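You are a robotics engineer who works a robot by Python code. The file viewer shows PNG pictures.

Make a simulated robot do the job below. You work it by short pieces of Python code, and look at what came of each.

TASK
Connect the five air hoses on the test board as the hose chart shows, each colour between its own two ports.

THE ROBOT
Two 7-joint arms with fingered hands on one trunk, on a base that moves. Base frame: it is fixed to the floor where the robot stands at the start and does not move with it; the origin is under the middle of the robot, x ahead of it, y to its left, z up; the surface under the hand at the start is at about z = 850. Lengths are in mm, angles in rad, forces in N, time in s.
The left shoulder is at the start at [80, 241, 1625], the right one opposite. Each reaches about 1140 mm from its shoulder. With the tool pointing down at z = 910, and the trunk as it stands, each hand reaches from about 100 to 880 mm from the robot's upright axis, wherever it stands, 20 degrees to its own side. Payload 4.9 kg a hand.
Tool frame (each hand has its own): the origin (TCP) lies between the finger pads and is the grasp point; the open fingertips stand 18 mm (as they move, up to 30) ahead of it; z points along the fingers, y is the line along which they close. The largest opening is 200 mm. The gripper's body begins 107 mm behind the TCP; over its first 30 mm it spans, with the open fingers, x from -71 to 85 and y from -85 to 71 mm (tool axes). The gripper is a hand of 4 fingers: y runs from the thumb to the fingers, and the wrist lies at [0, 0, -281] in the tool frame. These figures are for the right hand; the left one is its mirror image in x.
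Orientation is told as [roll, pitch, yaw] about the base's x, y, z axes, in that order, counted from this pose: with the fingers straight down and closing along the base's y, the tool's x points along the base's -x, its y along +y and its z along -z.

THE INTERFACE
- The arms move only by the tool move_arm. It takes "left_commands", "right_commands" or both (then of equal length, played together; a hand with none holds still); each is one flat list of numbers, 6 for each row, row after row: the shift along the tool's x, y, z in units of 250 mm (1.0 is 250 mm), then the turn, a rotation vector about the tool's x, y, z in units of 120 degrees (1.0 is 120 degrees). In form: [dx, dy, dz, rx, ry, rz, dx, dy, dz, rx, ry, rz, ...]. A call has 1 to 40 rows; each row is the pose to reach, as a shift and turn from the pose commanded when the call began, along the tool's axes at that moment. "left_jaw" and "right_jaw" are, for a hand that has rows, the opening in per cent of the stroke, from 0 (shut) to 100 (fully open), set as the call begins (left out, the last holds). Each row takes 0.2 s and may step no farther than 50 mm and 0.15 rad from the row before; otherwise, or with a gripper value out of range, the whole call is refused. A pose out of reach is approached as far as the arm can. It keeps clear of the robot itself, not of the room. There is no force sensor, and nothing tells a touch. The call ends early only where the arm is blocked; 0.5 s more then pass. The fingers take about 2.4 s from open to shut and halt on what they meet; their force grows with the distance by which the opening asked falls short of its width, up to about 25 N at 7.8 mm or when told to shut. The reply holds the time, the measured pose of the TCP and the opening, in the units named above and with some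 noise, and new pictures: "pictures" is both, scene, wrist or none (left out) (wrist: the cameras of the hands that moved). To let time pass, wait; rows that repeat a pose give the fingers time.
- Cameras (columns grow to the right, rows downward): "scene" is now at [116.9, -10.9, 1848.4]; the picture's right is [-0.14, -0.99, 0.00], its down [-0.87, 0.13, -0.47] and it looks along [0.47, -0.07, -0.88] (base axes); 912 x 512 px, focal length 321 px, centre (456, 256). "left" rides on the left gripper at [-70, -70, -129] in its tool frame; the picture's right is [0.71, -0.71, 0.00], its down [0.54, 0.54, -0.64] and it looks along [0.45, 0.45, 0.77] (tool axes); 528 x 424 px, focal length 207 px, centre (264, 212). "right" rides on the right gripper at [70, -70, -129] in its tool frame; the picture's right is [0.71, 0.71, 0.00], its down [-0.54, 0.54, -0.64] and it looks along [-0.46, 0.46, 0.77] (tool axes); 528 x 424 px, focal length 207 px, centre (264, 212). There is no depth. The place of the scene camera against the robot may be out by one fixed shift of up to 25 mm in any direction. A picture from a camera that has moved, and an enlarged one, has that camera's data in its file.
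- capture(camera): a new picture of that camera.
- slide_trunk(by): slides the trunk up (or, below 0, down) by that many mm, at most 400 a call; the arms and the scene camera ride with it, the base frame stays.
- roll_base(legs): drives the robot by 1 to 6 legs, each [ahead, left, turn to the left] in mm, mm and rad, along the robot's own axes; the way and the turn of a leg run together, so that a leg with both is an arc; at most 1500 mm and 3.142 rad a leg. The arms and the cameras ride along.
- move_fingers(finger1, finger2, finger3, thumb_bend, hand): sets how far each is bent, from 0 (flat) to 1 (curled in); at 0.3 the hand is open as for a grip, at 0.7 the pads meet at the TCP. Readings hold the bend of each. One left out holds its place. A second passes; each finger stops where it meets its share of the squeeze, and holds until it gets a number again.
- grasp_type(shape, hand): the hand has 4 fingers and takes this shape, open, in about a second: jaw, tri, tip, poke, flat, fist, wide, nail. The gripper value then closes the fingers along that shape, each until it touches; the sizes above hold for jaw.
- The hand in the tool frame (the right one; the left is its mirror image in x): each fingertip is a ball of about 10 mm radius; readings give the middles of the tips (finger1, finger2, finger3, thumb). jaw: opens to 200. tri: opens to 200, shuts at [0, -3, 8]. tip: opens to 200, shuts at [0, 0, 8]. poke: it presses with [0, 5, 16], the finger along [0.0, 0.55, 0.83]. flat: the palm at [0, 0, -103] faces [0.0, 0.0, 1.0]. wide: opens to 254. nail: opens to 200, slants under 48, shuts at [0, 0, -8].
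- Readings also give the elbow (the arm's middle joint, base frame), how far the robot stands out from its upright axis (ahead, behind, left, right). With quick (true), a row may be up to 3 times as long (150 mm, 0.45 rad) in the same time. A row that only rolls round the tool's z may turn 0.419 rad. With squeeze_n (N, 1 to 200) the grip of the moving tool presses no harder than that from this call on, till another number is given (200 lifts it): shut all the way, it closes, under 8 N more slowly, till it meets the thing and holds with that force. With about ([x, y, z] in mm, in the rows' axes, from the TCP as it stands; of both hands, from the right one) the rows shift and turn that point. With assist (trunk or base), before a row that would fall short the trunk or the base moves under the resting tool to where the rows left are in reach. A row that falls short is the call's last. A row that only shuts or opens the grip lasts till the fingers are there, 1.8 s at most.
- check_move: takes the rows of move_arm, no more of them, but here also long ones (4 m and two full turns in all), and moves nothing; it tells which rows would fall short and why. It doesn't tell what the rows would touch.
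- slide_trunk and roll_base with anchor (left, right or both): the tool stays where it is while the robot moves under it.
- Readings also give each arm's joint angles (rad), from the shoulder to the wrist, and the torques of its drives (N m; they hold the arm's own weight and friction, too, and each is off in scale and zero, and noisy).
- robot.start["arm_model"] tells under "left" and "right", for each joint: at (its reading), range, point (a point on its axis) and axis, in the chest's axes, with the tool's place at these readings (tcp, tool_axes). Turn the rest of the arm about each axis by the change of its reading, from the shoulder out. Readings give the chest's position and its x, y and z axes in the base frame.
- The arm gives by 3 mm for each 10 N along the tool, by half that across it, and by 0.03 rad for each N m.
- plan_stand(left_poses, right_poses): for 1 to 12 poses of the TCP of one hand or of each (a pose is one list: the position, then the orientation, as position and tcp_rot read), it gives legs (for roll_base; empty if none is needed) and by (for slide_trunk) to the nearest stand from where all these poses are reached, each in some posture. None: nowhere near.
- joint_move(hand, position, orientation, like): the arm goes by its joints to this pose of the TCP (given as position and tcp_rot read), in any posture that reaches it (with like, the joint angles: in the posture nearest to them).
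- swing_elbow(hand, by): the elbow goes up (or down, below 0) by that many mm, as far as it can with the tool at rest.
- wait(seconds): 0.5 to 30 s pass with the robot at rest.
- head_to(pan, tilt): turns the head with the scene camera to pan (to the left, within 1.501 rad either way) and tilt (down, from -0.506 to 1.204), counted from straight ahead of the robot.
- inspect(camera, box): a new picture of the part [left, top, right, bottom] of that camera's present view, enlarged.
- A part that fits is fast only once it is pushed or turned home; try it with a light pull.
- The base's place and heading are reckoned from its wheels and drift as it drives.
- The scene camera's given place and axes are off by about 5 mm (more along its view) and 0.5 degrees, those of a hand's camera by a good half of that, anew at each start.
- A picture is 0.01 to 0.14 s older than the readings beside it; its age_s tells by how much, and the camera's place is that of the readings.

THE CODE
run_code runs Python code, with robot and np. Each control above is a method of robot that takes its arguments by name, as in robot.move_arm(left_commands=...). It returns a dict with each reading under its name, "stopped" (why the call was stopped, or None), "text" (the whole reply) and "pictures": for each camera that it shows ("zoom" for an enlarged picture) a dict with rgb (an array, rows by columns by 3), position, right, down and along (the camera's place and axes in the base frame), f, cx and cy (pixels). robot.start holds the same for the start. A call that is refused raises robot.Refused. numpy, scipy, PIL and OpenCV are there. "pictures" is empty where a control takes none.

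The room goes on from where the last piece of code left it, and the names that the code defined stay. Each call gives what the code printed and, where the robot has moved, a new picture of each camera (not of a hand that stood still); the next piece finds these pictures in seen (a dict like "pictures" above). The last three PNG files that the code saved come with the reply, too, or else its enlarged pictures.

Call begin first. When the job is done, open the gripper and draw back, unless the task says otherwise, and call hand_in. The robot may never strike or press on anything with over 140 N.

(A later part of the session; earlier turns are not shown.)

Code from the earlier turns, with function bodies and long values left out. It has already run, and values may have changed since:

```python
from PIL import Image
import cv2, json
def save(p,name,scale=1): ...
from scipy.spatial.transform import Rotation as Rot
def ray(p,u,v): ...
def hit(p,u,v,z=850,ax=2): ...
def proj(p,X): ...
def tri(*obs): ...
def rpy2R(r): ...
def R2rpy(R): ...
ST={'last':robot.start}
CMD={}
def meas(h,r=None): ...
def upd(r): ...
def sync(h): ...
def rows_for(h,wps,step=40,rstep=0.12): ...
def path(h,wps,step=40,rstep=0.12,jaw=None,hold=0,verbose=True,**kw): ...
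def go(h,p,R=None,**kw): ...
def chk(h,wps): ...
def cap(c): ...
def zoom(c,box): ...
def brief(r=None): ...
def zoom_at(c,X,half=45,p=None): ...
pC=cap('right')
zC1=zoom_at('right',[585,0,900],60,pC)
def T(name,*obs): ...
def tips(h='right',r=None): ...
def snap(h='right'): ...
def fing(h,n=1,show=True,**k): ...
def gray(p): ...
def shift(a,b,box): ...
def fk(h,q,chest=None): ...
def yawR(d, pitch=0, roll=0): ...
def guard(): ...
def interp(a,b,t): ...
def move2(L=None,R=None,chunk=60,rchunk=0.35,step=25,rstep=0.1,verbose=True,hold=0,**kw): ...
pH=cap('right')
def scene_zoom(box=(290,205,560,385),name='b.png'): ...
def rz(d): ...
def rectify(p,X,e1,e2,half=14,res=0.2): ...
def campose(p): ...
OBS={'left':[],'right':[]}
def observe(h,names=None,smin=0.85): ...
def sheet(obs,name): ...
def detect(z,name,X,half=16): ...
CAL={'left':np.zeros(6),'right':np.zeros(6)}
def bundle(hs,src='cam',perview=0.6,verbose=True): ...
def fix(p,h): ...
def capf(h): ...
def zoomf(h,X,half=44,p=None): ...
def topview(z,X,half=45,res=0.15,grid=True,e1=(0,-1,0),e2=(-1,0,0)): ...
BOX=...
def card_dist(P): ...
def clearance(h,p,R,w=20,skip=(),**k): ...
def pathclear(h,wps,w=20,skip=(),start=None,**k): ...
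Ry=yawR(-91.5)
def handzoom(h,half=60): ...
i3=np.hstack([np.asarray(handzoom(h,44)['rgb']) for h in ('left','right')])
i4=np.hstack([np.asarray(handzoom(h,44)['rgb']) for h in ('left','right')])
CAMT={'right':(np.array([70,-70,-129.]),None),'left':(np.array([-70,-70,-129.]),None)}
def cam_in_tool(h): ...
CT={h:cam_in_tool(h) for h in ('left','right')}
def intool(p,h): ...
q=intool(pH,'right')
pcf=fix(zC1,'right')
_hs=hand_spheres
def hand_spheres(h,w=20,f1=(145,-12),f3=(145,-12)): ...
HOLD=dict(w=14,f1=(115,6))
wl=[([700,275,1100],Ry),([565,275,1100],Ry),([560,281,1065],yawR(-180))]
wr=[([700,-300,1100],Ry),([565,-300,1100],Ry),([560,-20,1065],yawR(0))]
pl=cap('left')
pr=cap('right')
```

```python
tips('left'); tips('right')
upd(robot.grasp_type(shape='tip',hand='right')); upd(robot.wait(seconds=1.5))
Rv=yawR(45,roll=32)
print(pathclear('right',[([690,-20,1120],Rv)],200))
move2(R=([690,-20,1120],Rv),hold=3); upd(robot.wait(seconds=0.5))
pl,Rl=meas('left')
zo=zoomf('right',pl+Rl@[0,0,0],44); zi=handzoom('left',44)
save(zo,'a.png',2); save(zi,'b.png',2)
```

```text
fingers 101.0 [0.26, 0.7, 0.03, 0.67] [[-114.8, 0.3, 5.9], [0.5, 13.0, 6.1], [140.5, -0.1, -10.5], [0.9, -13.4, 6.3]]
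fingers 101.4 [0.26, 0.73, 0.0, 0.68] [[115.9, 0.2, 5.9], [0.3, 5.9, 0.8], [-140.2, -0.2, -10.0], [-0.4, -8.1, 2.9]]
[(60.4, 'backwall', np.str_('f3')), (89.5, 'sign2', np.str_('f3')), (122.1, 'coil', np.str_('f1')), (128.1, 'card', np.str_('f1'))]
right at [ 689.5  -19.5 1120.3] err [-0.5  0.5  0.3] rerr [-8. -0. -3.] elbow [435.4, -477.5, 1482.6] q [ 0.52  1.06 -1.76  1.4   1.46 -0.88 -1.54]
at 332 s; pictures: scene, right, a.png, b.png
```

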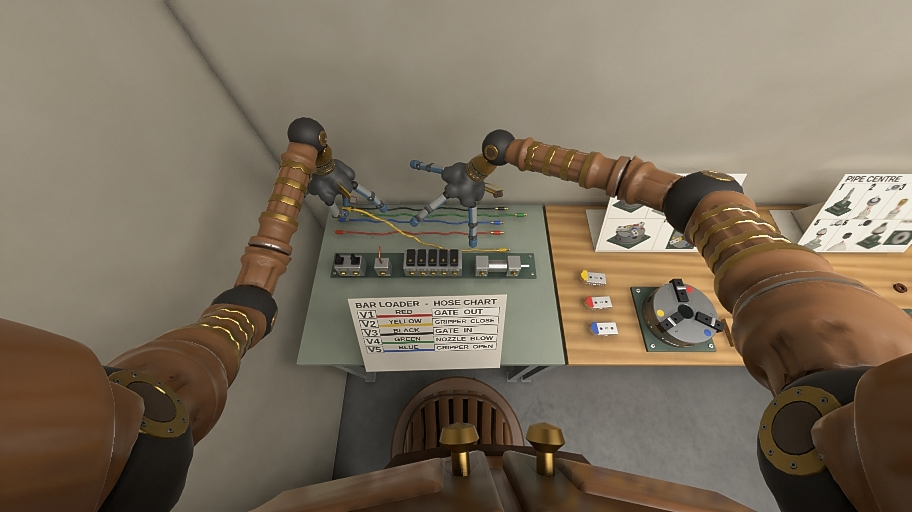

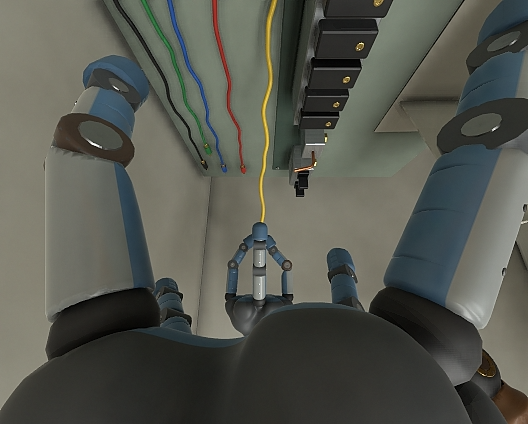

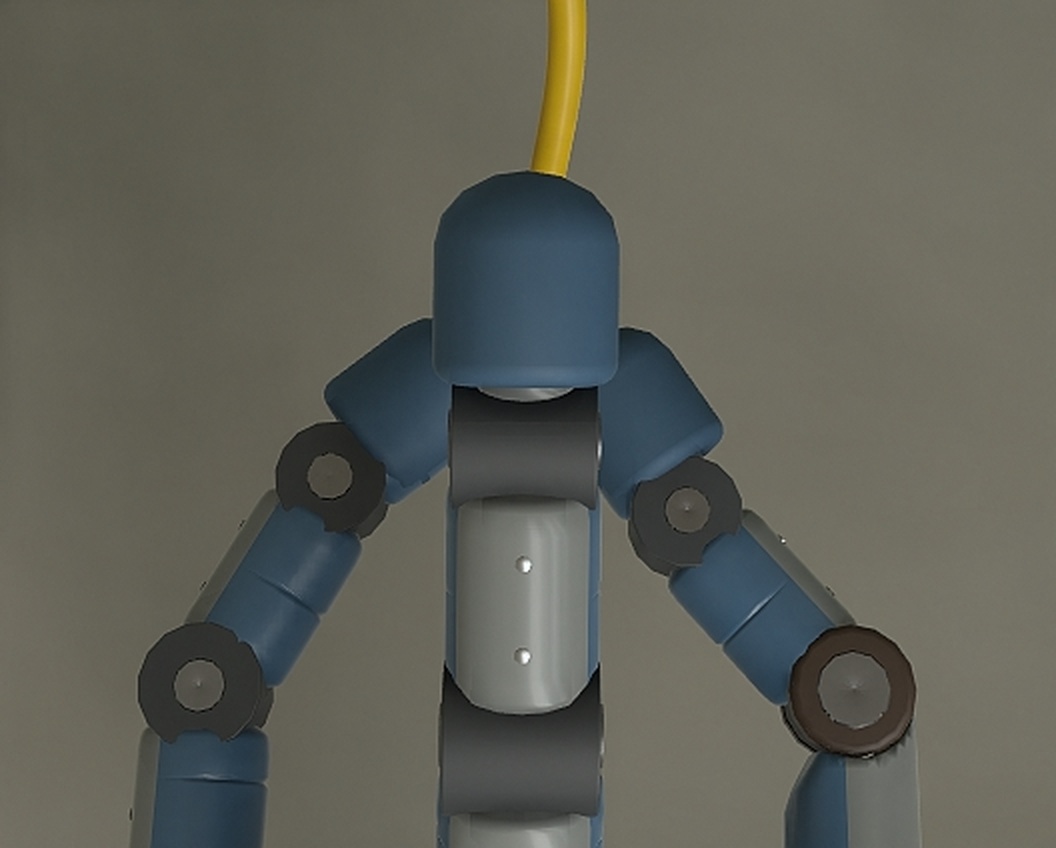

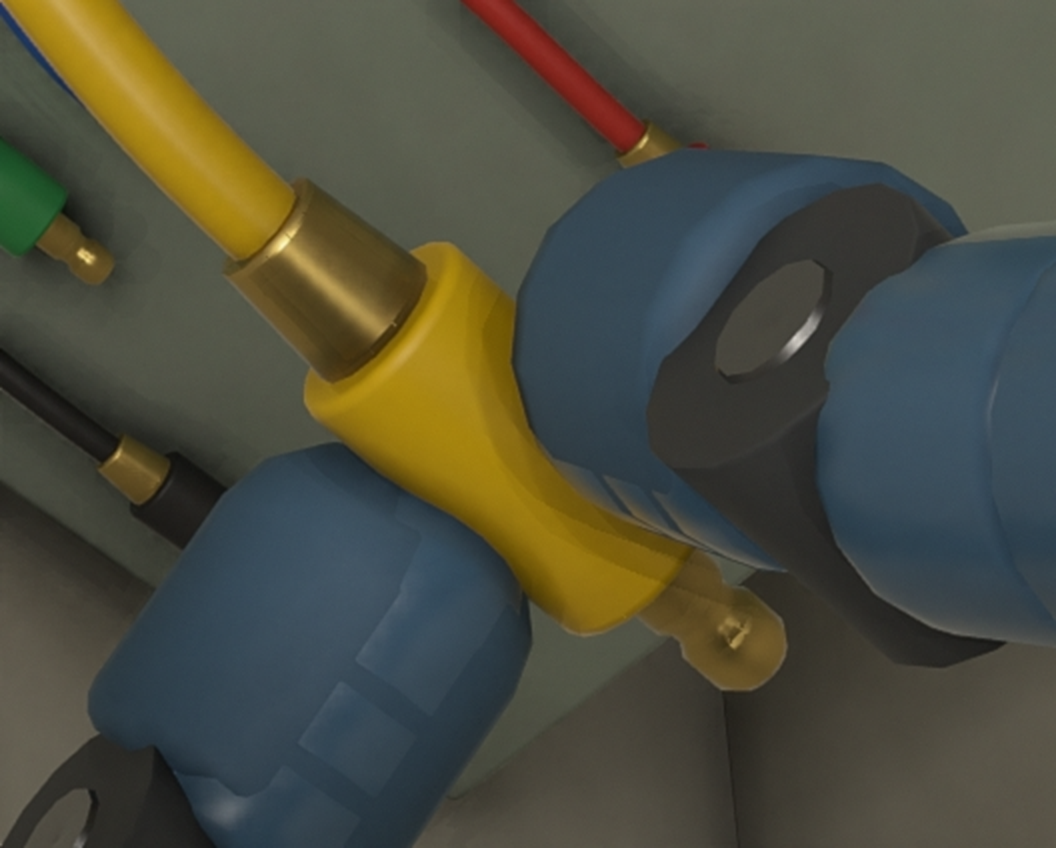

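```python
move2(R=([640,0,1110],Rv),hold=3); upd(robot.wait(seconds=0.5))
zo=zoomf('right',pl+Rl@[0,0,0],44); zi=handzoom('left',44)
save(zo,'a.png',2); save(zi,'b.png',2)
```

```text
right at [ 639.2    0.2 1108.6] err [-0.8  0.2 -1.4] rerr [-9. -2. -5.] elbow [428.3, -484.9, 1474.5] q [ 0.55  1.05 -1.84  1.53  1.35 -0.84 -1.39]
at 334 s; pictures: scene, right, a.png, b.png
```

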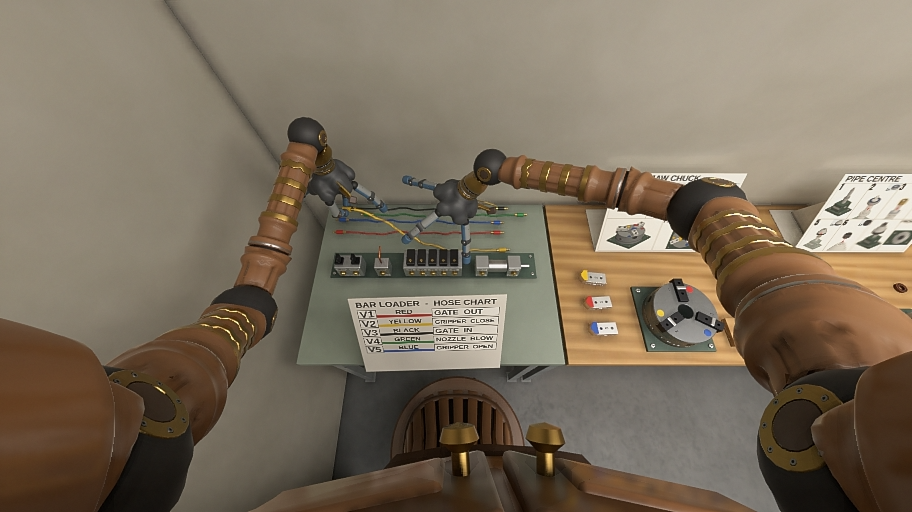

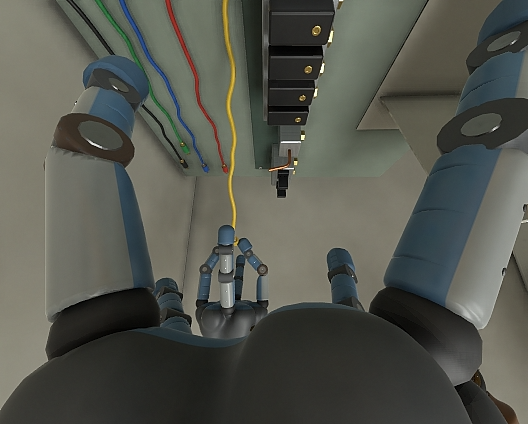

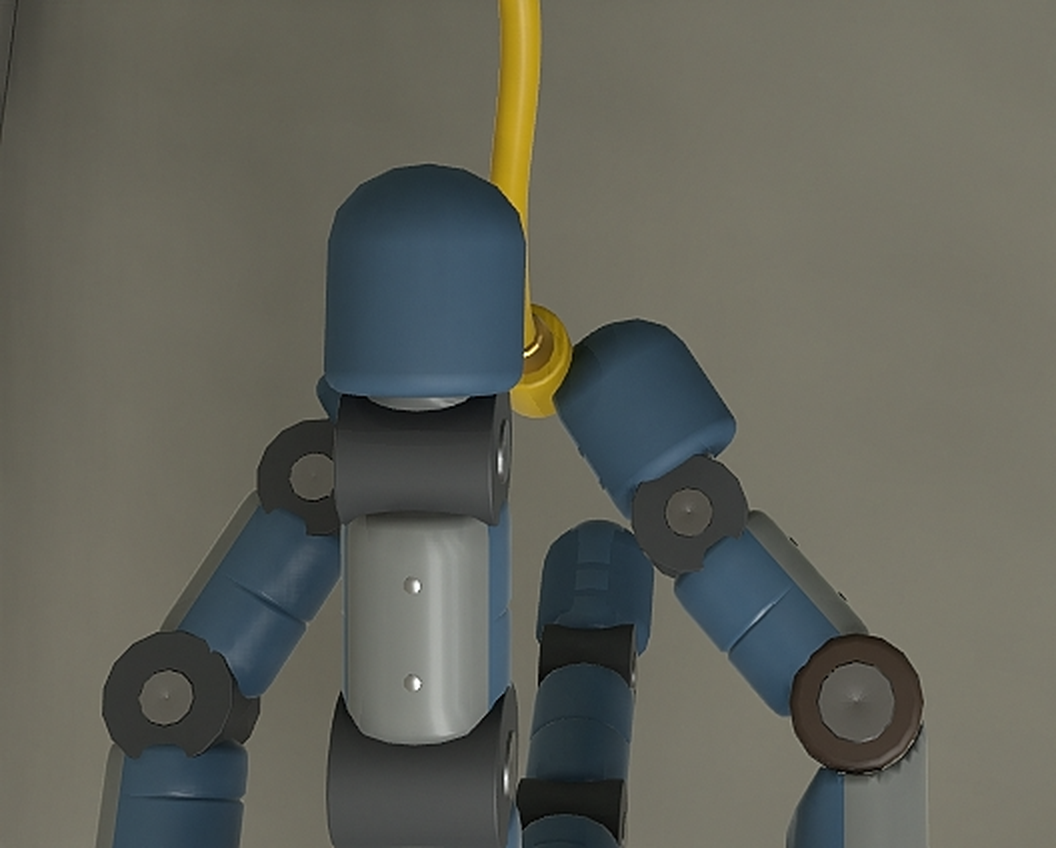

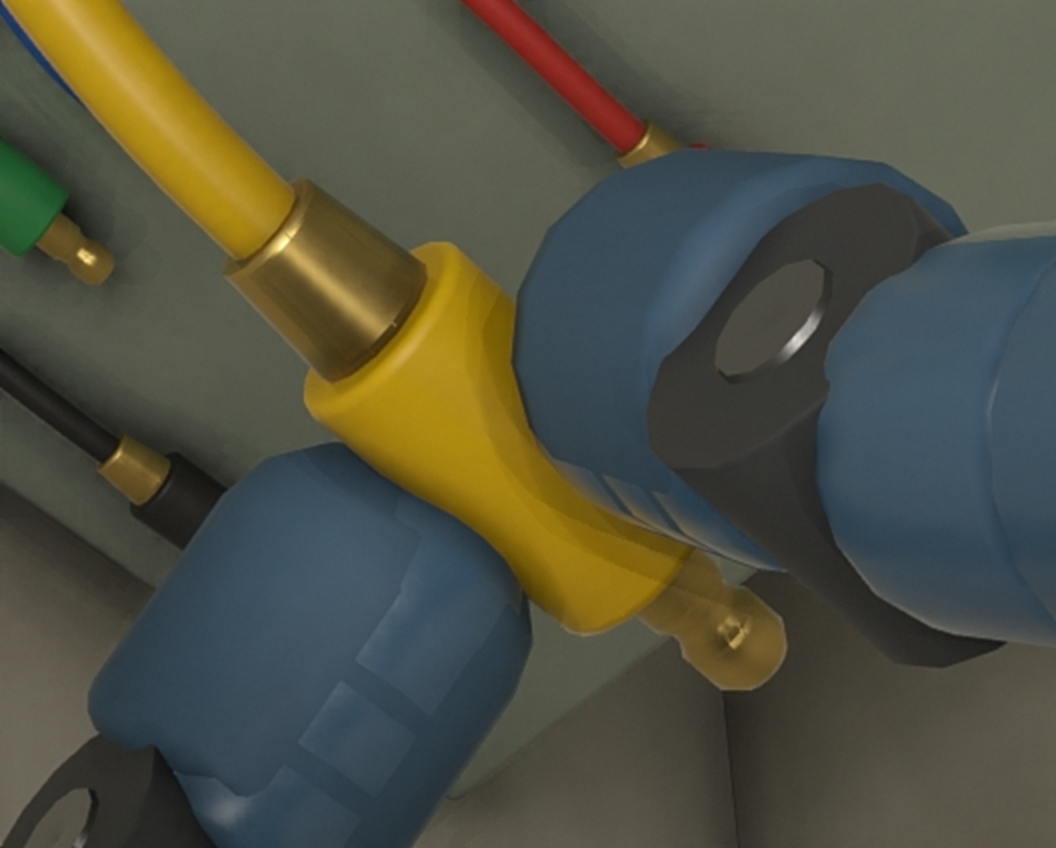

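```python
q=intool(zi,'left')
for y in (-1,0,1):
    A=hit(q,735/2,637/2,y,1); B=hit(q,262/2,221/2,y,1); print(y,A,B,np.linalg.norm(A-B),np.degrees(np.arctan2(-(A-B)[2],(A-B)[0])))
Xr,e=tri((zi,380/2,335/2),(zo,528/2,347/2)); 
c,Ac=campose(zi); Rt=Ac@CT['left'][1].T; pt=c-Rt@CT['left'][0]
print('sleeve rear centre in tool',Rt.T@(Xr-pt),e)
for n,(u,v) in dict(thumbtip=(628,385),thumb_k2=(688,510),thumb_k1=(857,700)).items():
    X=hit(zo,u/2,v/2,pt[1]-(0 if 'tip' in n else 11),1); print(n,Rt.T@(X-pt))
print('cam',zo['position'])
```

```text
-1 [20.85 -1.    7.05] [-25.28  -1.     9.41] 46.19262890432595 2.9342057310175744
0 [22.21  0.    9.13] [-24.61   0.    11.53] 46.878282967321944 2.9342057310176233
1 [23.57  1.   11.2 ] [-23.93   1.    13.64] 47.56393703031795 2.9342057310176
sleeve rear centre in tool [-12.86   0.07  12.52] [1.1, 1.1]
thumbtip [ -0.36 -17.16   8.82]
thumb_k2 [-11.7  -28.83 -13.96]
thumb_k1 [-12.44 -57.3  -44.4 ]
cam [ 639.44 -152.71 1167.7 ]
at 334 s; pictures: none, as the robot has not moved
```

```python
move2(R=([680,-150,1100],yawR(-20)),verbose=False)
move2(R=([690,-260,1020],yawR(-90)),right_jaw=18)
for j in [6,4,3,2,1,18]:
    go('right',CMD['right'][0],jaw=j,hold=14,verbose=False); print(j,end=' '); tips()
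upd(robot.wait(seconds=0.5))
X=np.array([692,-255,857.5]); z=zoomf('right',X,60); save(Image.fromarray(topview(z,X,60,0.15)) and dict(rgb=topview(z,X,60,0.15)),'a.png')
```

```text
right at [ 690.8 -260.6 1019.3] err [ 0.8 -0.6 -0.7] rerr [-2. -5. -5.] elbow [379.5, -513.5, 1432.2] q [ 0.68  0.93 -1.72  1.33  0.95 -1.31  0.78]
6 tip 12.1 [0.0, 0.68, 0.0, 0.68] [[146.3, -0.1, -13.3], [-0.3, 16.0, 8.6], [-145.8, -0.4, -12.7], [-0.1, -15.3, 7.9]]
4 tip 9.6 [0.0, 0.69, 0.0, 0.68] [[146.3, -0.1, -13.3], [0.4, 13.4, 6.9], [-145.8, -0.4, -12.7], [-1.5, -12.8, 7.3]]
3 tip 4.6 [0.0, 0.69, 0.0, 0.69] [[146.3, -0.1, -13.3], [0.4, 11.9, 8.7], [-145.8, -0.4, -12.7], [-1.5, -12.8, 7.3]]
2 tip 4.2 [0.0, 0.69, 0.0, 0.69] [[146.3, -0.1, -13.3], [0.4, 11.9, 8.7], [-145.8, -0.4, -12.7], [0.5, -11.6, 7.6]]
1 tip 0.0 [0.25, 0.71, 0.26, 0.7] [[117.6, -0.4, 5.1], [-0.6, 7.3, 7.5], [-115.4, -0.4, 6.3], [0.1, -6.3, 6.8]]
18 tip 35.3 [0.0, 0.63, 0.0, 0.63] [[146.8, -0.7, -13.3], [-0.4, 27.2, 7.9], [-146.3, 0.1, -12.9], [0.3, -28.0, 8.4]]
at 367 s; pictures: scene, right, a.png
```

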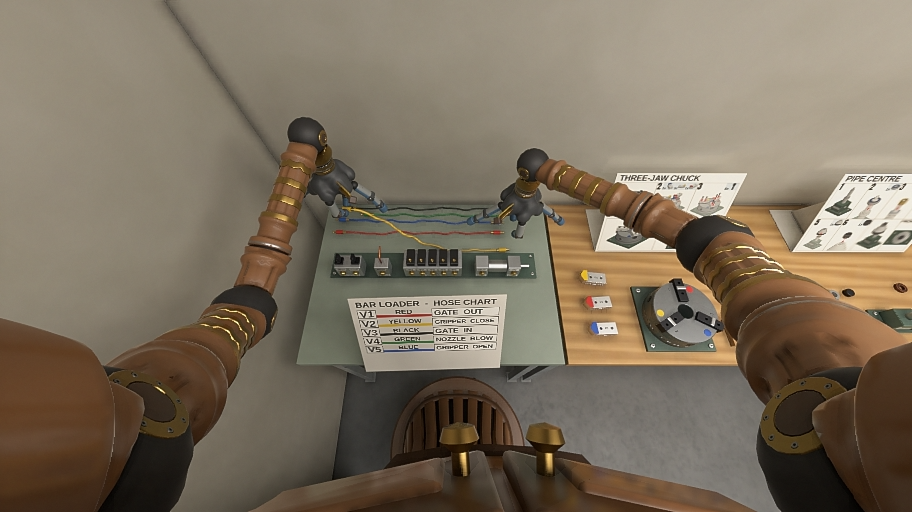

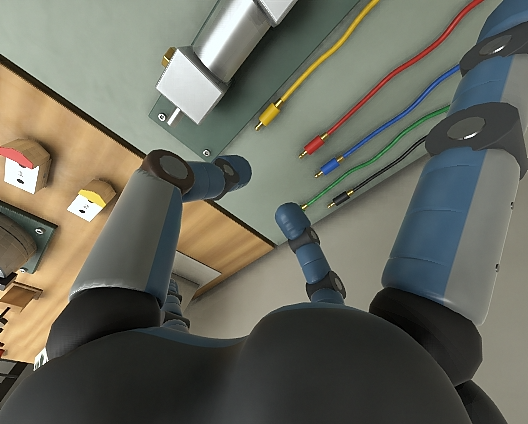

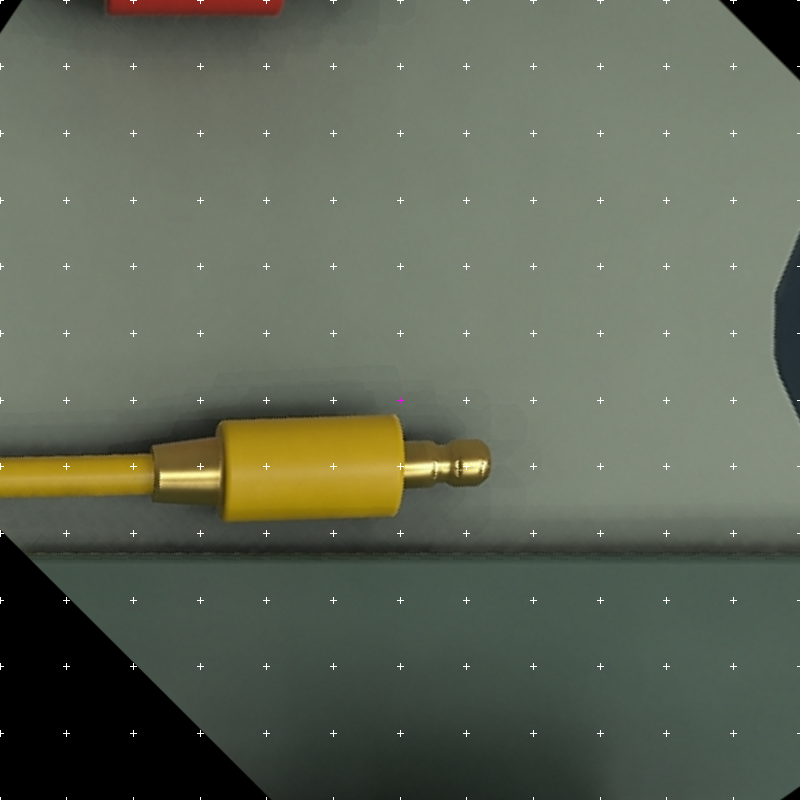

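```python
def trunk_to(z):
    d=z-ST['last']['chest position'][2]
    while abs(d)>8:
        s=float(np.clip(d,-60,60)); r=upd(robot.slide_trunk(by=s,anchor='both')); guard()
        if r['stopped']: print('trunk stopped',r['stopped']); break
        d=z-ST['last']['chest position'][2]
    upd(robot.wait(seconds=0.5)); sync('left'); sync('right'); brief()
trunk_to(1665)
Rp=yawR(-90,pitch=-6)
def tcp_for(tip,R,loc): return np.array(tip,float)-R@np.array(loc,float)
loc=[0,-70,8]
w=[(tcp_for([665,-241,990],Rp,loc),Rp),(tcp_for([665,-241,885],Rp,loc),Rp),(tcp_for([665,-241,870],Rp,loc),Rp),(tcp_for([682,-241,869],Rp,loc),Rp),(tcp_for([692,-241,863],Rp,loc),Rp),(tcp_for([690,-241,950],Rp,loc),Rp)]
print(pathclear('right',w,120)); chk('right',w)
move2(R=w[0],right_jaw=60,hold=8); tips()
move2(R=w[1],step=15); move2(R=w[2],step=4); move2(R=w[3],step=3); move2(R=w[4],step=3,hold=1); move2(R=w[5],step=10)
move2(R=([707,-245,945],yawR(-90)),right_jaw=15,hold=8); upd(robot.wait(seconds=0.5))
X=np.array([707,-241,857.5]); z=zoomf('right',X,60); save(dict(rgb=topview(z,X,45,0.15)),'a.png')
```

```text
left_elbow [291.7, 338.8, 1310.8]; right_elbow [385.3, -527.5, 1410.6]; stands out [772.0, 300.0, 508.0, 536.0]; robot x, y, heading [1.8, -81.2, 0.001]; chest position [7.8, -78.3, 1666.6]; 
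[(-0.4, 'cylI', np.str_('th')), (1.4, 'plate', np.str_('th')), (2.5, 'table', np.str_('th')), (5.5, 'barrel', np.str_('th'))]
every row is in reach
right fingertips at the last pose, as now bent (base frame): [[757.0, -96.0, 979.0], [786.0, -242.0, 960.0], [757.0, -388.0, 979.0], [731.0, -242.0, 955.0]]
right at [ 732.3 -244.1 1003.7] err [-1.48 -3.1  -1.57] rerr [-4. -1. -1.] elbow [396.3, -502.0, 1405.4] q [ 0.64  0.96 -1.68  1.33  0.9  -1.26  0.82]
tip 119.0 [0.0, 0.46, 0.0, 0.46] [[146.8, -0.7, -13.3], [0.1, 68.9, 8.1], [-146.3, 0.1, -12.9], [0.4, -69.1, 8.0]]
right at [ 733.7 -241.6  901.1] err [-0.08 -0.6   0.83] rerr [-4. -1. -1.] elbow [392.8, -449.8, 1371.9] q [ 0.52  0.86 -1.68  1.04  0.89 -1.07  0.73]
right at [ 733.2 -241.9  885.3] err [-0.58 -0.9   0.03] rerr [-4. -1. -1.] elbow [392.9, -438.7, 1366.9] q [ 0.49  0.85 -1.67  0.98  0.89 -1.04  0.71]
right at [ 749.5 -241.7  887.1] err [-1.28 -0.7   2.83] rerr [-3.  6. -1.] elbow [400.2, -422.2, 1371.8] q [ 0.43  0.86 -1.63  0.89  0.93 -1.03  0.65]
right at [ 758.4 -241.3  884.5] err [-2.38 -0.3   6.23] rerr [-3. 28.  2.] elbow [411.4, -401.1, 1378.9] q [ 0.36  0.87 -1.58  0.78  0.99 -1.02  0.59]
right at [ 758.7 -242.7  965.6] err [-0.08 -1.7   0.33] rerr [-4. -3. -2.] elbow [408.2, -468.8, 1400.6] q [ 0.54  0.94 -1.66  1.13  0.93 -1.17  0.74]
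right at [ 705.3 -247.6  945.3] err [-1.7 -2.6  0.3] rerr [-5.  0. -0.] elbow [392.1, -479.6, 1386.9] q [ 0.58  0.91 -1.69  1.18  0.97 -1.24  0.74]
at 382 s; pictures: scene, right, a.png
```

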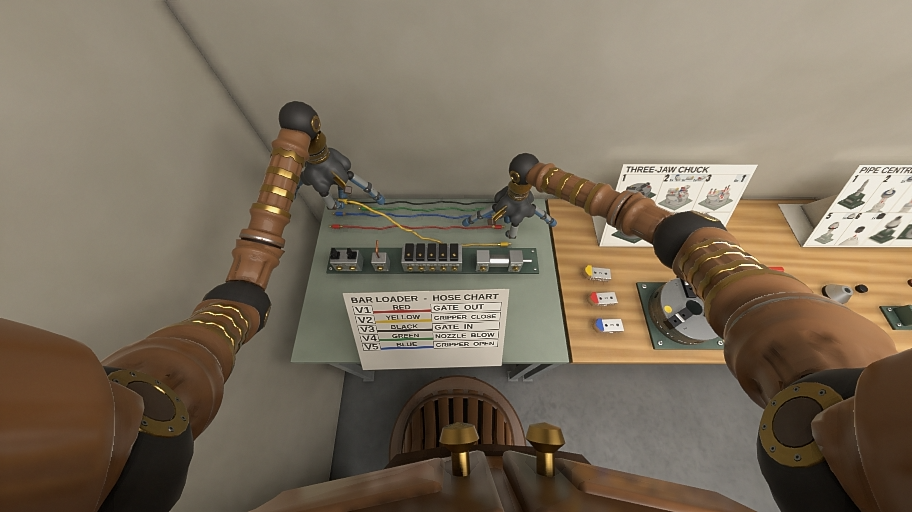

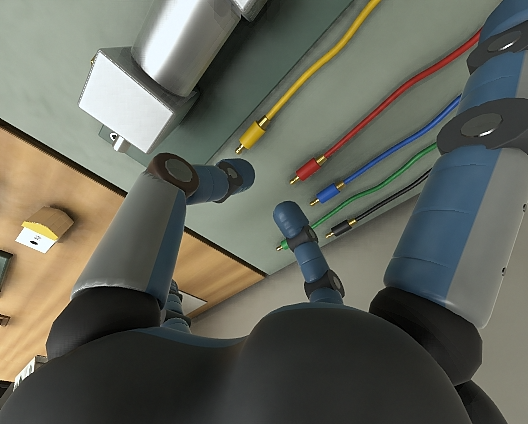

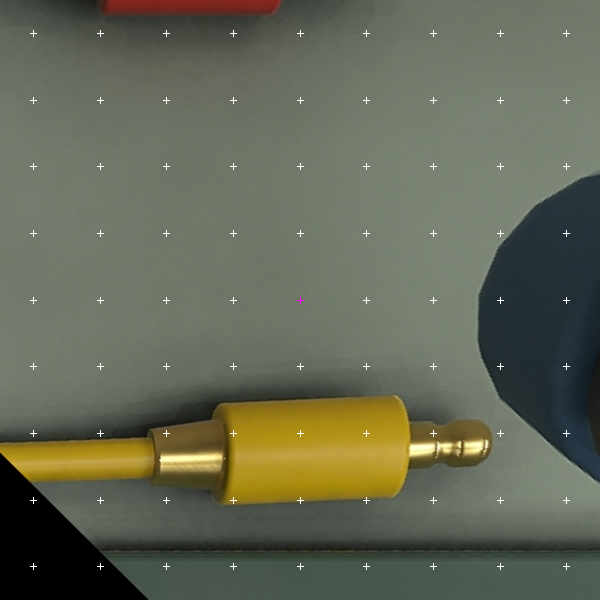

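```python
move2(R=([707,-245,1010],yawR(-90)),verbose=False)
print(pathclear('left',[([800,345,1110],Ry)],**HOLD)); chk('left',[([800,345,1110],Ry)])
move2(L=([800,300,1100],Ry),step=12)
move2(L=([800,345,1115],Ry),step=10,hold=3)
zs=scene_zoom((290,170,560,300),'a.png')
```

```text
[(31.0, 'backwall', np.str_('palm')), (37.5, 'leftwall', np.str_('f3')), (123.9, 'tube', np.str_('f1')), (131.6, 'jaws', np.str_('th'))]
every row is in reach
left fingertips at the last pose, as now bent (base frame): [[796.0, 230.0, 1102.0], [813.0, 345.0, 1103.0], [804.0, 485.0, 1119.0], [787.0, 345.0, 1103.0]]
left at [ 799.6  300.4 1098.6] err [-0.4  0.4 -1.4] rerr [-0. -2. -2.] elbow [379.9, 332.8, 1375.1] q [ 0.61  0.81 -0.86  1.09  0.58 -1.66  0.1 ]
left at [ 798.9  345.1 1112.5] err [-1.1  0.1 -2.5] rerr [ 0.  6. -4.] elbow [381.3, 348.9, 1388.5] q [ 0.66  0.85 -0.87  1.06  0.61 -1.68  0.05]
at 389 s; pictures: scene, right, left, a.png
```

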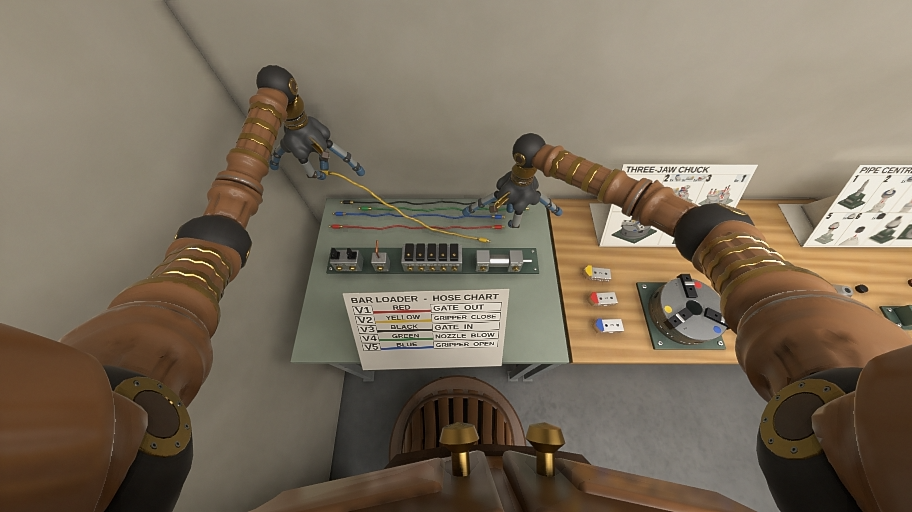

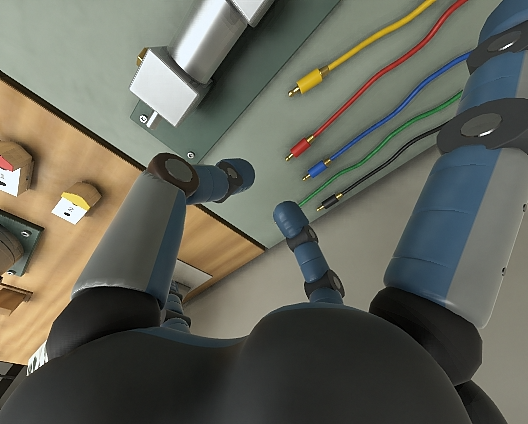

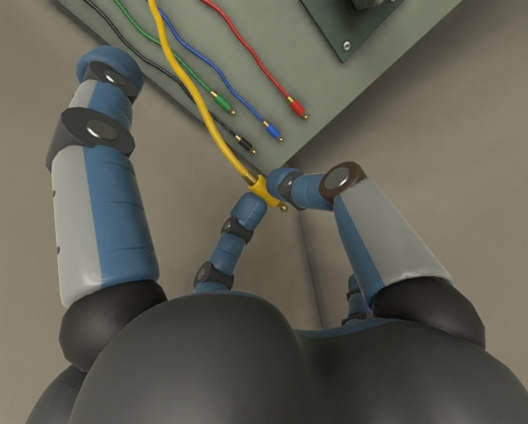

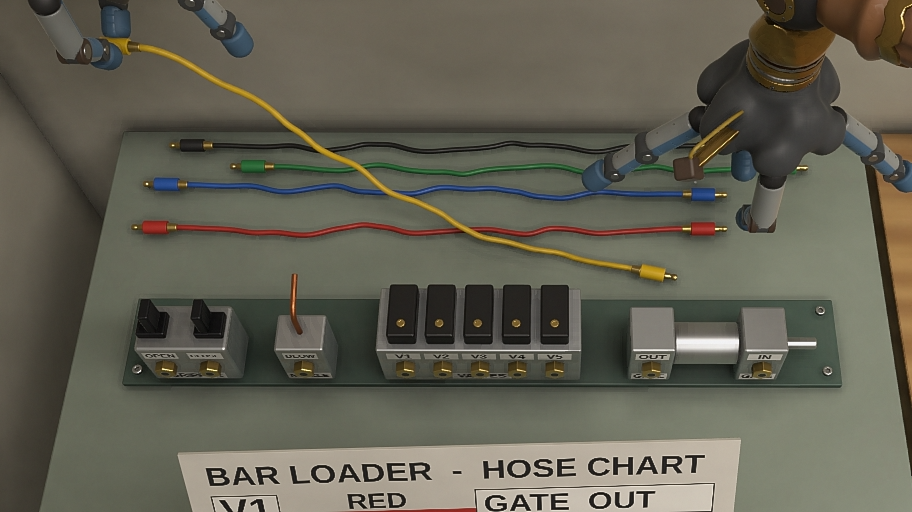

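```python
def cmask(im,col):
    hsv=cv2.cvtColor(im,cv2.COLOR_RGB2HSV).astype(int); H,S,V=hsv[...,0],hsv[...,1],hsv[...,2]
    if col=='yellow': m=(H>=18)&(H<=32)&(S>165)
    if col=='red': m=((H<8)|(H>172))&(S>110)
    if col=='blue': m=(H>=105)&(H<=120)&(S>150)
    if col=='green': m=(H>=55)&(H<=80)&(S>120)&(V>45)
    if col=='black': m=(V<62)&(V>3)&(S<60)
    return m.astype(np.uint8)
def find_plug(h,X,col,sign,name=None):
    X=np.array([X[0],X[1],857.5]); z=zoomf(h,X,55); half,res=40,0.15
    im,g=rectify(z,X,(0,-1,0),(-1,0,0),half,res); m=cmask(im,col)
    m=cv2.morphologyEx(m,cv2.MORPH_CLOSE,cv2.getStructuringElement(cv2.MORPH_ELLIPSE,(7,7)))
    m2=cv2.morphologyEx(m,cv2.MORPH_OPEN,cv2.getStructuringElement(cv2.MORPH_ELLIPSE,(81,81)))
    n,lab,st,cen=cv2.connectedComponentsWithStats(m2); i=1+np.argmax(st[1:,4])
    cs,_=cv2.findContours((lab==i).astype(np.uint8),cv2.RETR_EXTERNAL,cv2.CHAIN_APPROX_NONE); rect=cv2.minAreaRect(cs[0])
    (cu,cv_),(a,b),ang=rect; 
    if a<b: ang+=90; a,b=b,a
    C=X+np.array([-((cv_+.5)*res-half),-((cu+.5)*res-half),0]); d=np.array([-np.sin(np.radians(ang)),-np.cos(np.radians(ang)),0])
    if d[1]*sign<0: d=-d
    im=im.copy(); cv2.polylines(im,[cv2.boxPoints(rect).astype(np.int32)],True,(255,0,255),1)
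    print(h,col,'centre',C,'dir deg',round(np.degrees(np.arctan2(d[1],d[0])),1),'size',round(a*res,1),round(b*res,1))
    return C,d,im
def gripR(h,d,tilt=0):
    # nipple along tool -x (right) or +x (left); tilt>0 leans the wrist toward the hose side
    a=np.degrees(np.arctan2(d[1],d[0])); R=yawR(a if h=='right' else a-180)
    ax=np.cross([0,0,1],d)
    return Rot.from_rotvec(-ax*np.radians(tilt)).as_matrix()@R
move2(L=([740,270,1080],Ry),step=12)
move2(R=([705,-165,965],yawR(-100)),hold=2); upd(robot.wait(seconds=0.7))
C,d,im=find_plug('right',[700,-172],'yellow',-1); save(dict(rgb=im),'a.png')
Rg=gripR('right',d,2); print(pathclear('right',[(C+[0,0,50],Rg),(C+[0,0,10],Rg)],26))
```

```text
left at [ 738.7  269.5 1078.5] err [-1.3 -0.5 -1.5] rerr [ 2.  6. -4.] elbow [325.5, 329.1, 1323.7] q [ 0.71  0.66 -0.92  1.33  0.52 -1.74  0.16]
right at [ 702.7 -167.8  966.7] err [-2.3 -2.8  1.7] rerr [-3.  1. -3.] elbow [410.8, -436.7, 1385.6] q [ 0.46  0.9  -1.62  1.19  0.94 -1.3   1.02]
right yellow centre [ 700.37 -166.08  857.5 ] dir deg -103.0 size 24.0 15.0
[(-1.0, 'table', np.str_('f2')), (-0.6, 'plate', np.str_('th')), (1.2, 'cylO', np.str_('th')), (21.6, 'barrel', np.str_('th'))]
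at 395 s; pictures: scene, right, left, a.png
```

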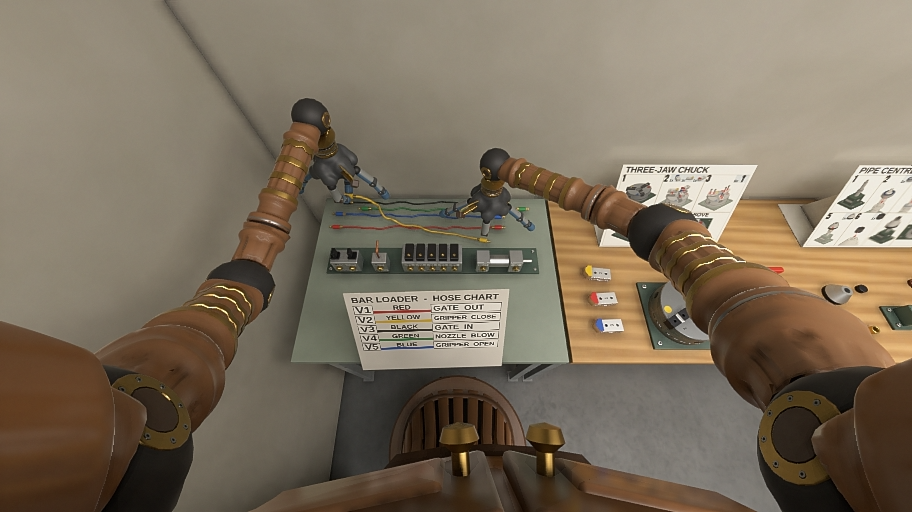

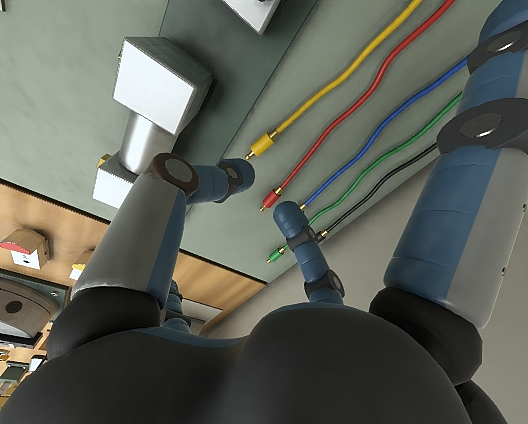

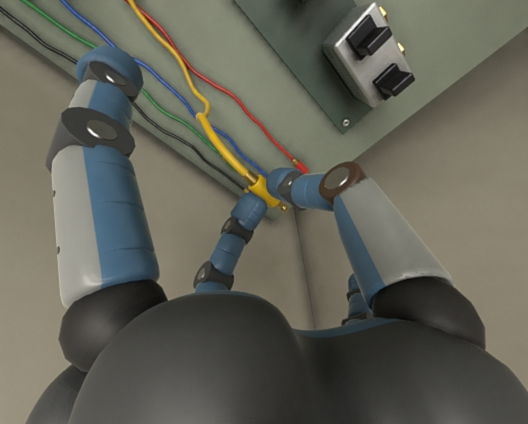

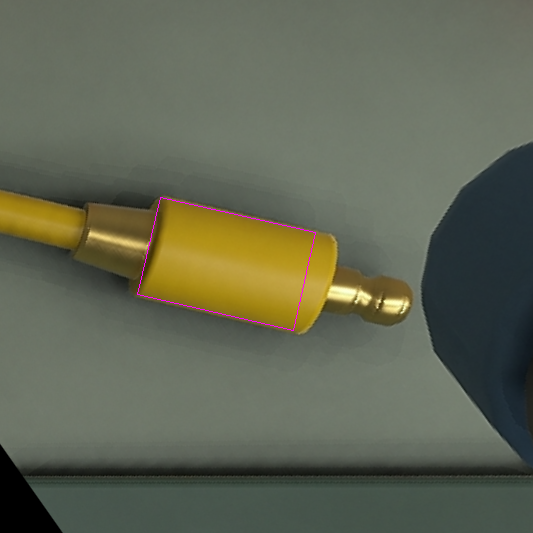

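```python
def tcp_from_cam(z,h):
    c,A=campose(z); R=A@CT[h][1].T; return c-R@CT[h][0],R
def offset(h,n=3):
    # measured minus commanded pose, averaged over camera-pose and TCP readings
    E=[];ER=[]
    for i in range(n):
        upd(robot.wait(seconds=0.5)); p,R=meas(h); p2,R2=tcp_from_cam(capf(h),h)
        E.append((p+2*p2)/3-CMD[h][0]); ER.append(Rot.from_matrix(R2@CMD[h][1].T).as_rotvec())
    return np.mean(E,0),np.mean(ER,0)
def resync(h,n=3):
    e,er=offset(h,n); CMD[h]=(CMD[h][0]+e,Rot.from_rotvec(er).as_matrix()@CMD[h][1]); return e,er
def grip_pose(h,C,d,tilt=4,back=1.0,z=867.3):
    R=gripR(h,d,tilt); p=np.array(C)-back*d; p[2]=z-8; return p-R@[0,0,8],R
C=C+1.5*d
pgr,Rg=grip_pose('right',C+[1.5,0,0],d)
move2(R=(pgr+[0,0,22],Rg),right_jaw=13,hold=4,squeeze_n=18)
print(resync('right'))
move2(R=(pgr+[0,0,6],Rg),step=5,verbose=False); move2(R=(pgr,Rg),step=2,hold=2)
z0=handzoom('right',44)
go('right',CMD['right'][0],jaw=2,hold=4); tips()
z1_=handzoom('right',44)
move2(R=(pgr+[0,0,30],Rg),step=5,hold=3); tips()
z2_=handzoom('right',44)
Image.fromarray(np.hstack([np.asarray(z0['rgb']),np.asarray(z1_['rgb'])])).save('a.png'); save(z2_,'b.png',2)
```

```text
right at [ 700.  -167.7  889.6] err [-1.88 -1.68  0.32] rerr [ 5.  2. -1.] elbow [412.6, -374.6, 1370.3] q [ 0.29  0.85 -1.6   0.9   0.94 -1.18  1.  ]
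(array([-0.24, -2.08, -0.31]), array([0., 0., 0.]))
right at [ 702.1 -166.3  869.3] err [ 0.22 -0.28  2.02] rerr [-6. -1.  1.] elbow [414.3, -354.4, 1366.7] q [ 0.23  0.84 -1.57  0.8   0.94 -1.14  0.97]
right at [ 703.  -164.3  868.2] err [1.12 1.72 0.92] rerr [-4. -4.  2.] w 12.5 t 403.3
tip 12.5 [0.12, 0.69, 0.16, 0.67] [[136.2, 0.2, -5.2], [-0.5, 13.7, 7.4], [-130.3, -0.1, -2.4], [-0.4, -12.7, 6.7]]
right at [ 701.8 -164.7  896.8] err [-0.08  1.32 -0.48] rerr [-6. -4.  2.] elbow [413.8, -383.1, 1375.9] q [ 0.3   0.86 -1.62  0.94  0.94 -1.2   1.03]
tip 12.5 [0.27, 0.69, 0.26, 0.67] [[115.2, 0.1, 6.0], [-0.5, 13.7, 7.4], [-116.3, -1.2, 6.4], [-0.4, -12.7, 6.7]]
at 406 s; pictures: scene, right, a.png, b.png
```

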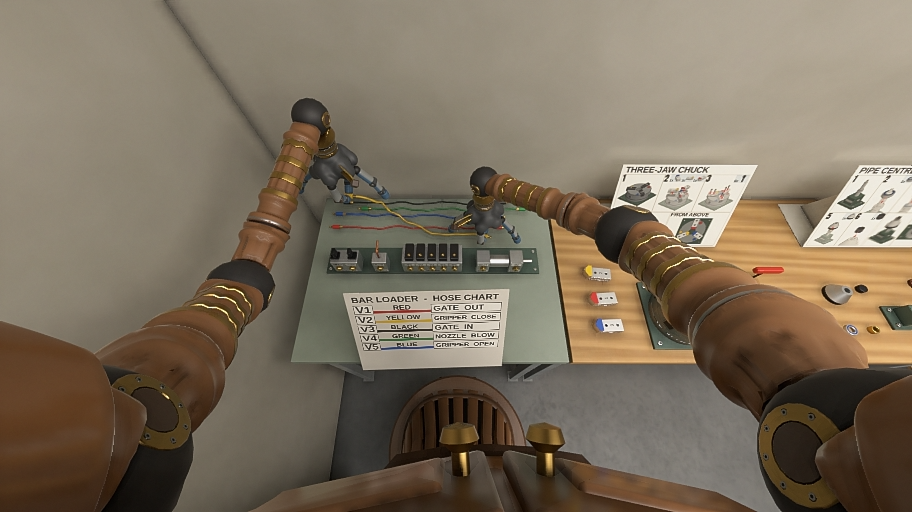

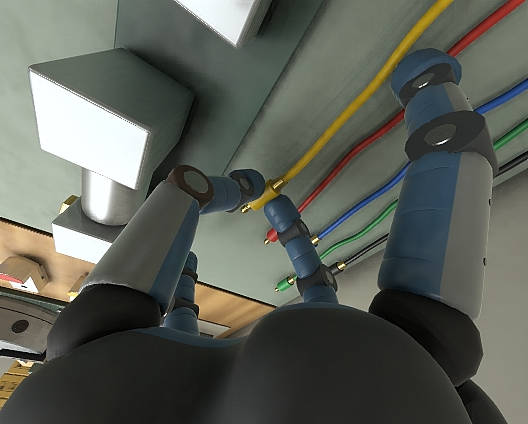

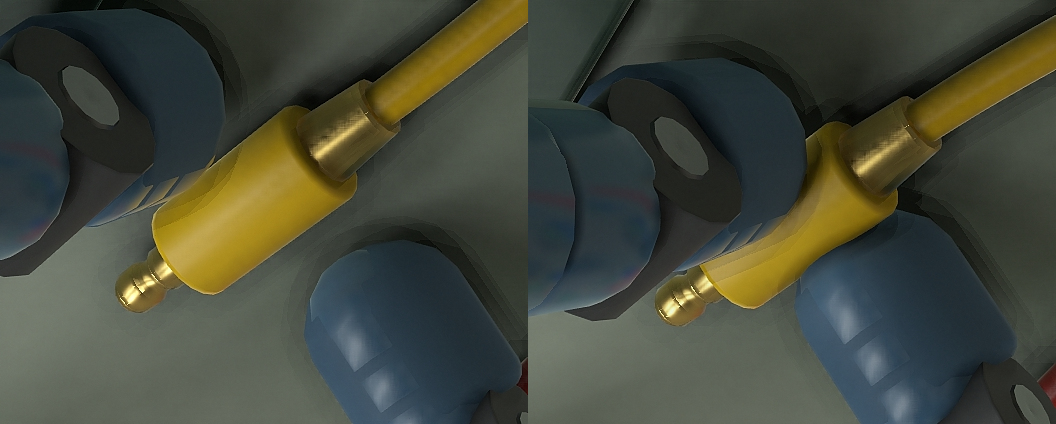

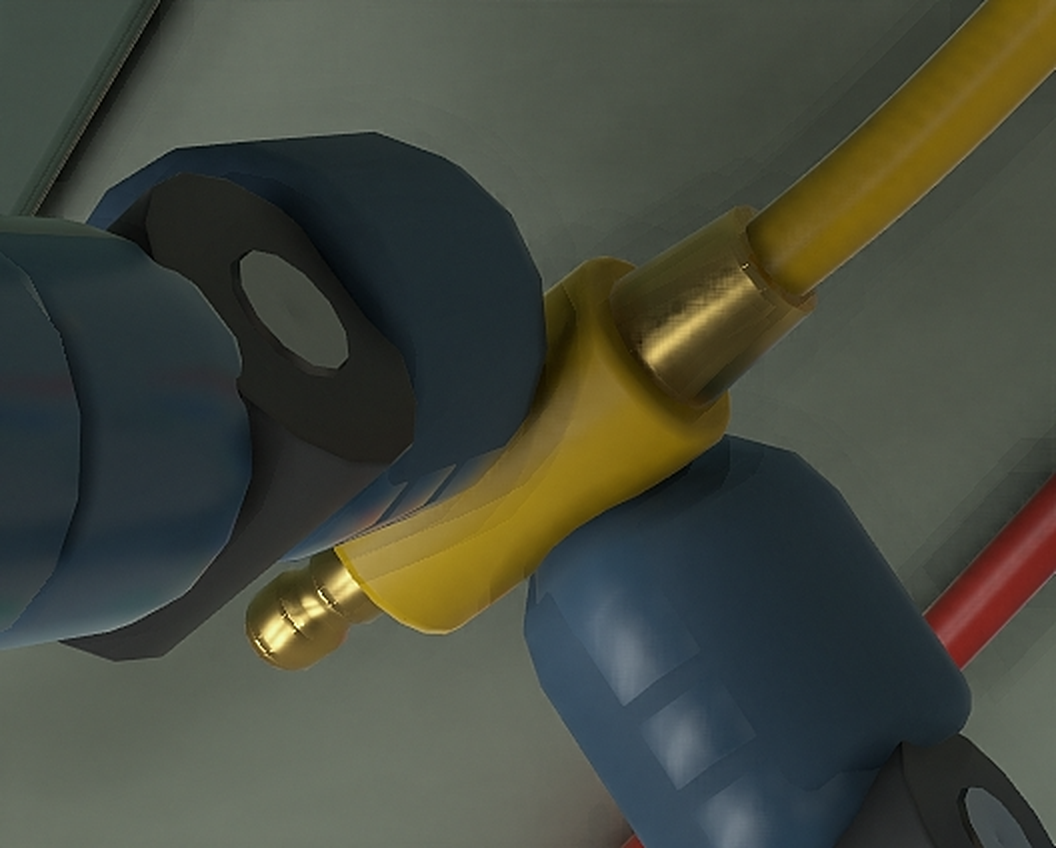

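```python
def inhand(z,h,a,b,y=0,s=2):
    q=intool(z,h); A=hit(q,a[0]/s,a[1]/s,y,1); B=hit(q,b[0]/s,b[1]/s,y,1)
    print(h,'A',A,'B',B,'len',round(np.linalg.norm(A-B),1),'nipple-up deg',round(np.degrees(np.arctan2(-(A-B)[2],abs((A-B)[0]))),1)); return A,B
inhand(z2_,'right',(297,620),(782,258))
move2(L=([720,275,1125],Ry),R=([715,-200,1040],Ry),step=15)
move2(L=([715,280,1135],Ry),R=([715,-260,1135],Ry),step=15,hold=3); tips('left'); tips('right')
zs=scene_zoom((270,130,610,370),'a.png')
```

```text
right A [-24.36   0.    12.11] B [22.94  0.    8.3 ] len 47.5 nipple-up deg -4.6
left at [ 719.8  275.8 1123.6] err [-0.2  0.8 -1.4] rerr [ 0.  6. -4.] elbow [313.6, 338.0, 1325.1] q [ 0.76  0.65 -0.92  1.47  0.53 -1.86  0.18]
right at [ 714.  -199.4 1039.8] err [-1.   0.6 -0.2] rerr [-6. -5. -0.] elbow [416.4, -477.3, 1415.2] q [ 0.55  0.99 -1.63  1.35  1.   -1.4   0.89]
left at [ 713.8  279.2 1133.9] err [-1.2 -0.8 -1.1] rerr [ 2.  6. -4.] elbow [309.7, 343.5, 1325.4] q [ 0.78  0.65 -0.92  1.5   0.53 -1.88  0.18]
right at [ 714.4 -258.5 1136.6] err [-0.6  1.5  1.6] rerr [-6. -3. -2.] elbow [406.3, -544.2, 1456.1] q [ 0.7   1.08 -1.59  1.54  1.07 -1.53  0.88]
fingers 101.0 [0.26, 0.7, 0.03, 0.67] [[-114.8, 0.3, 5.9], [-1.3, 11.8, 6.2], [140.5, -0.1, -10.5], [0.9, -13.4, 6.3]]
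tip 12.5 [0.27, 0.69, 0.26, 0.67] [[115.2, 0.1, 6.0], [-0.1, 13.3, 6.2], [-116.3, -1.2, 6.4], [-0.4, -12.7, 6.7]]
at 415 s; pictures: scene, right, left, a.png
```

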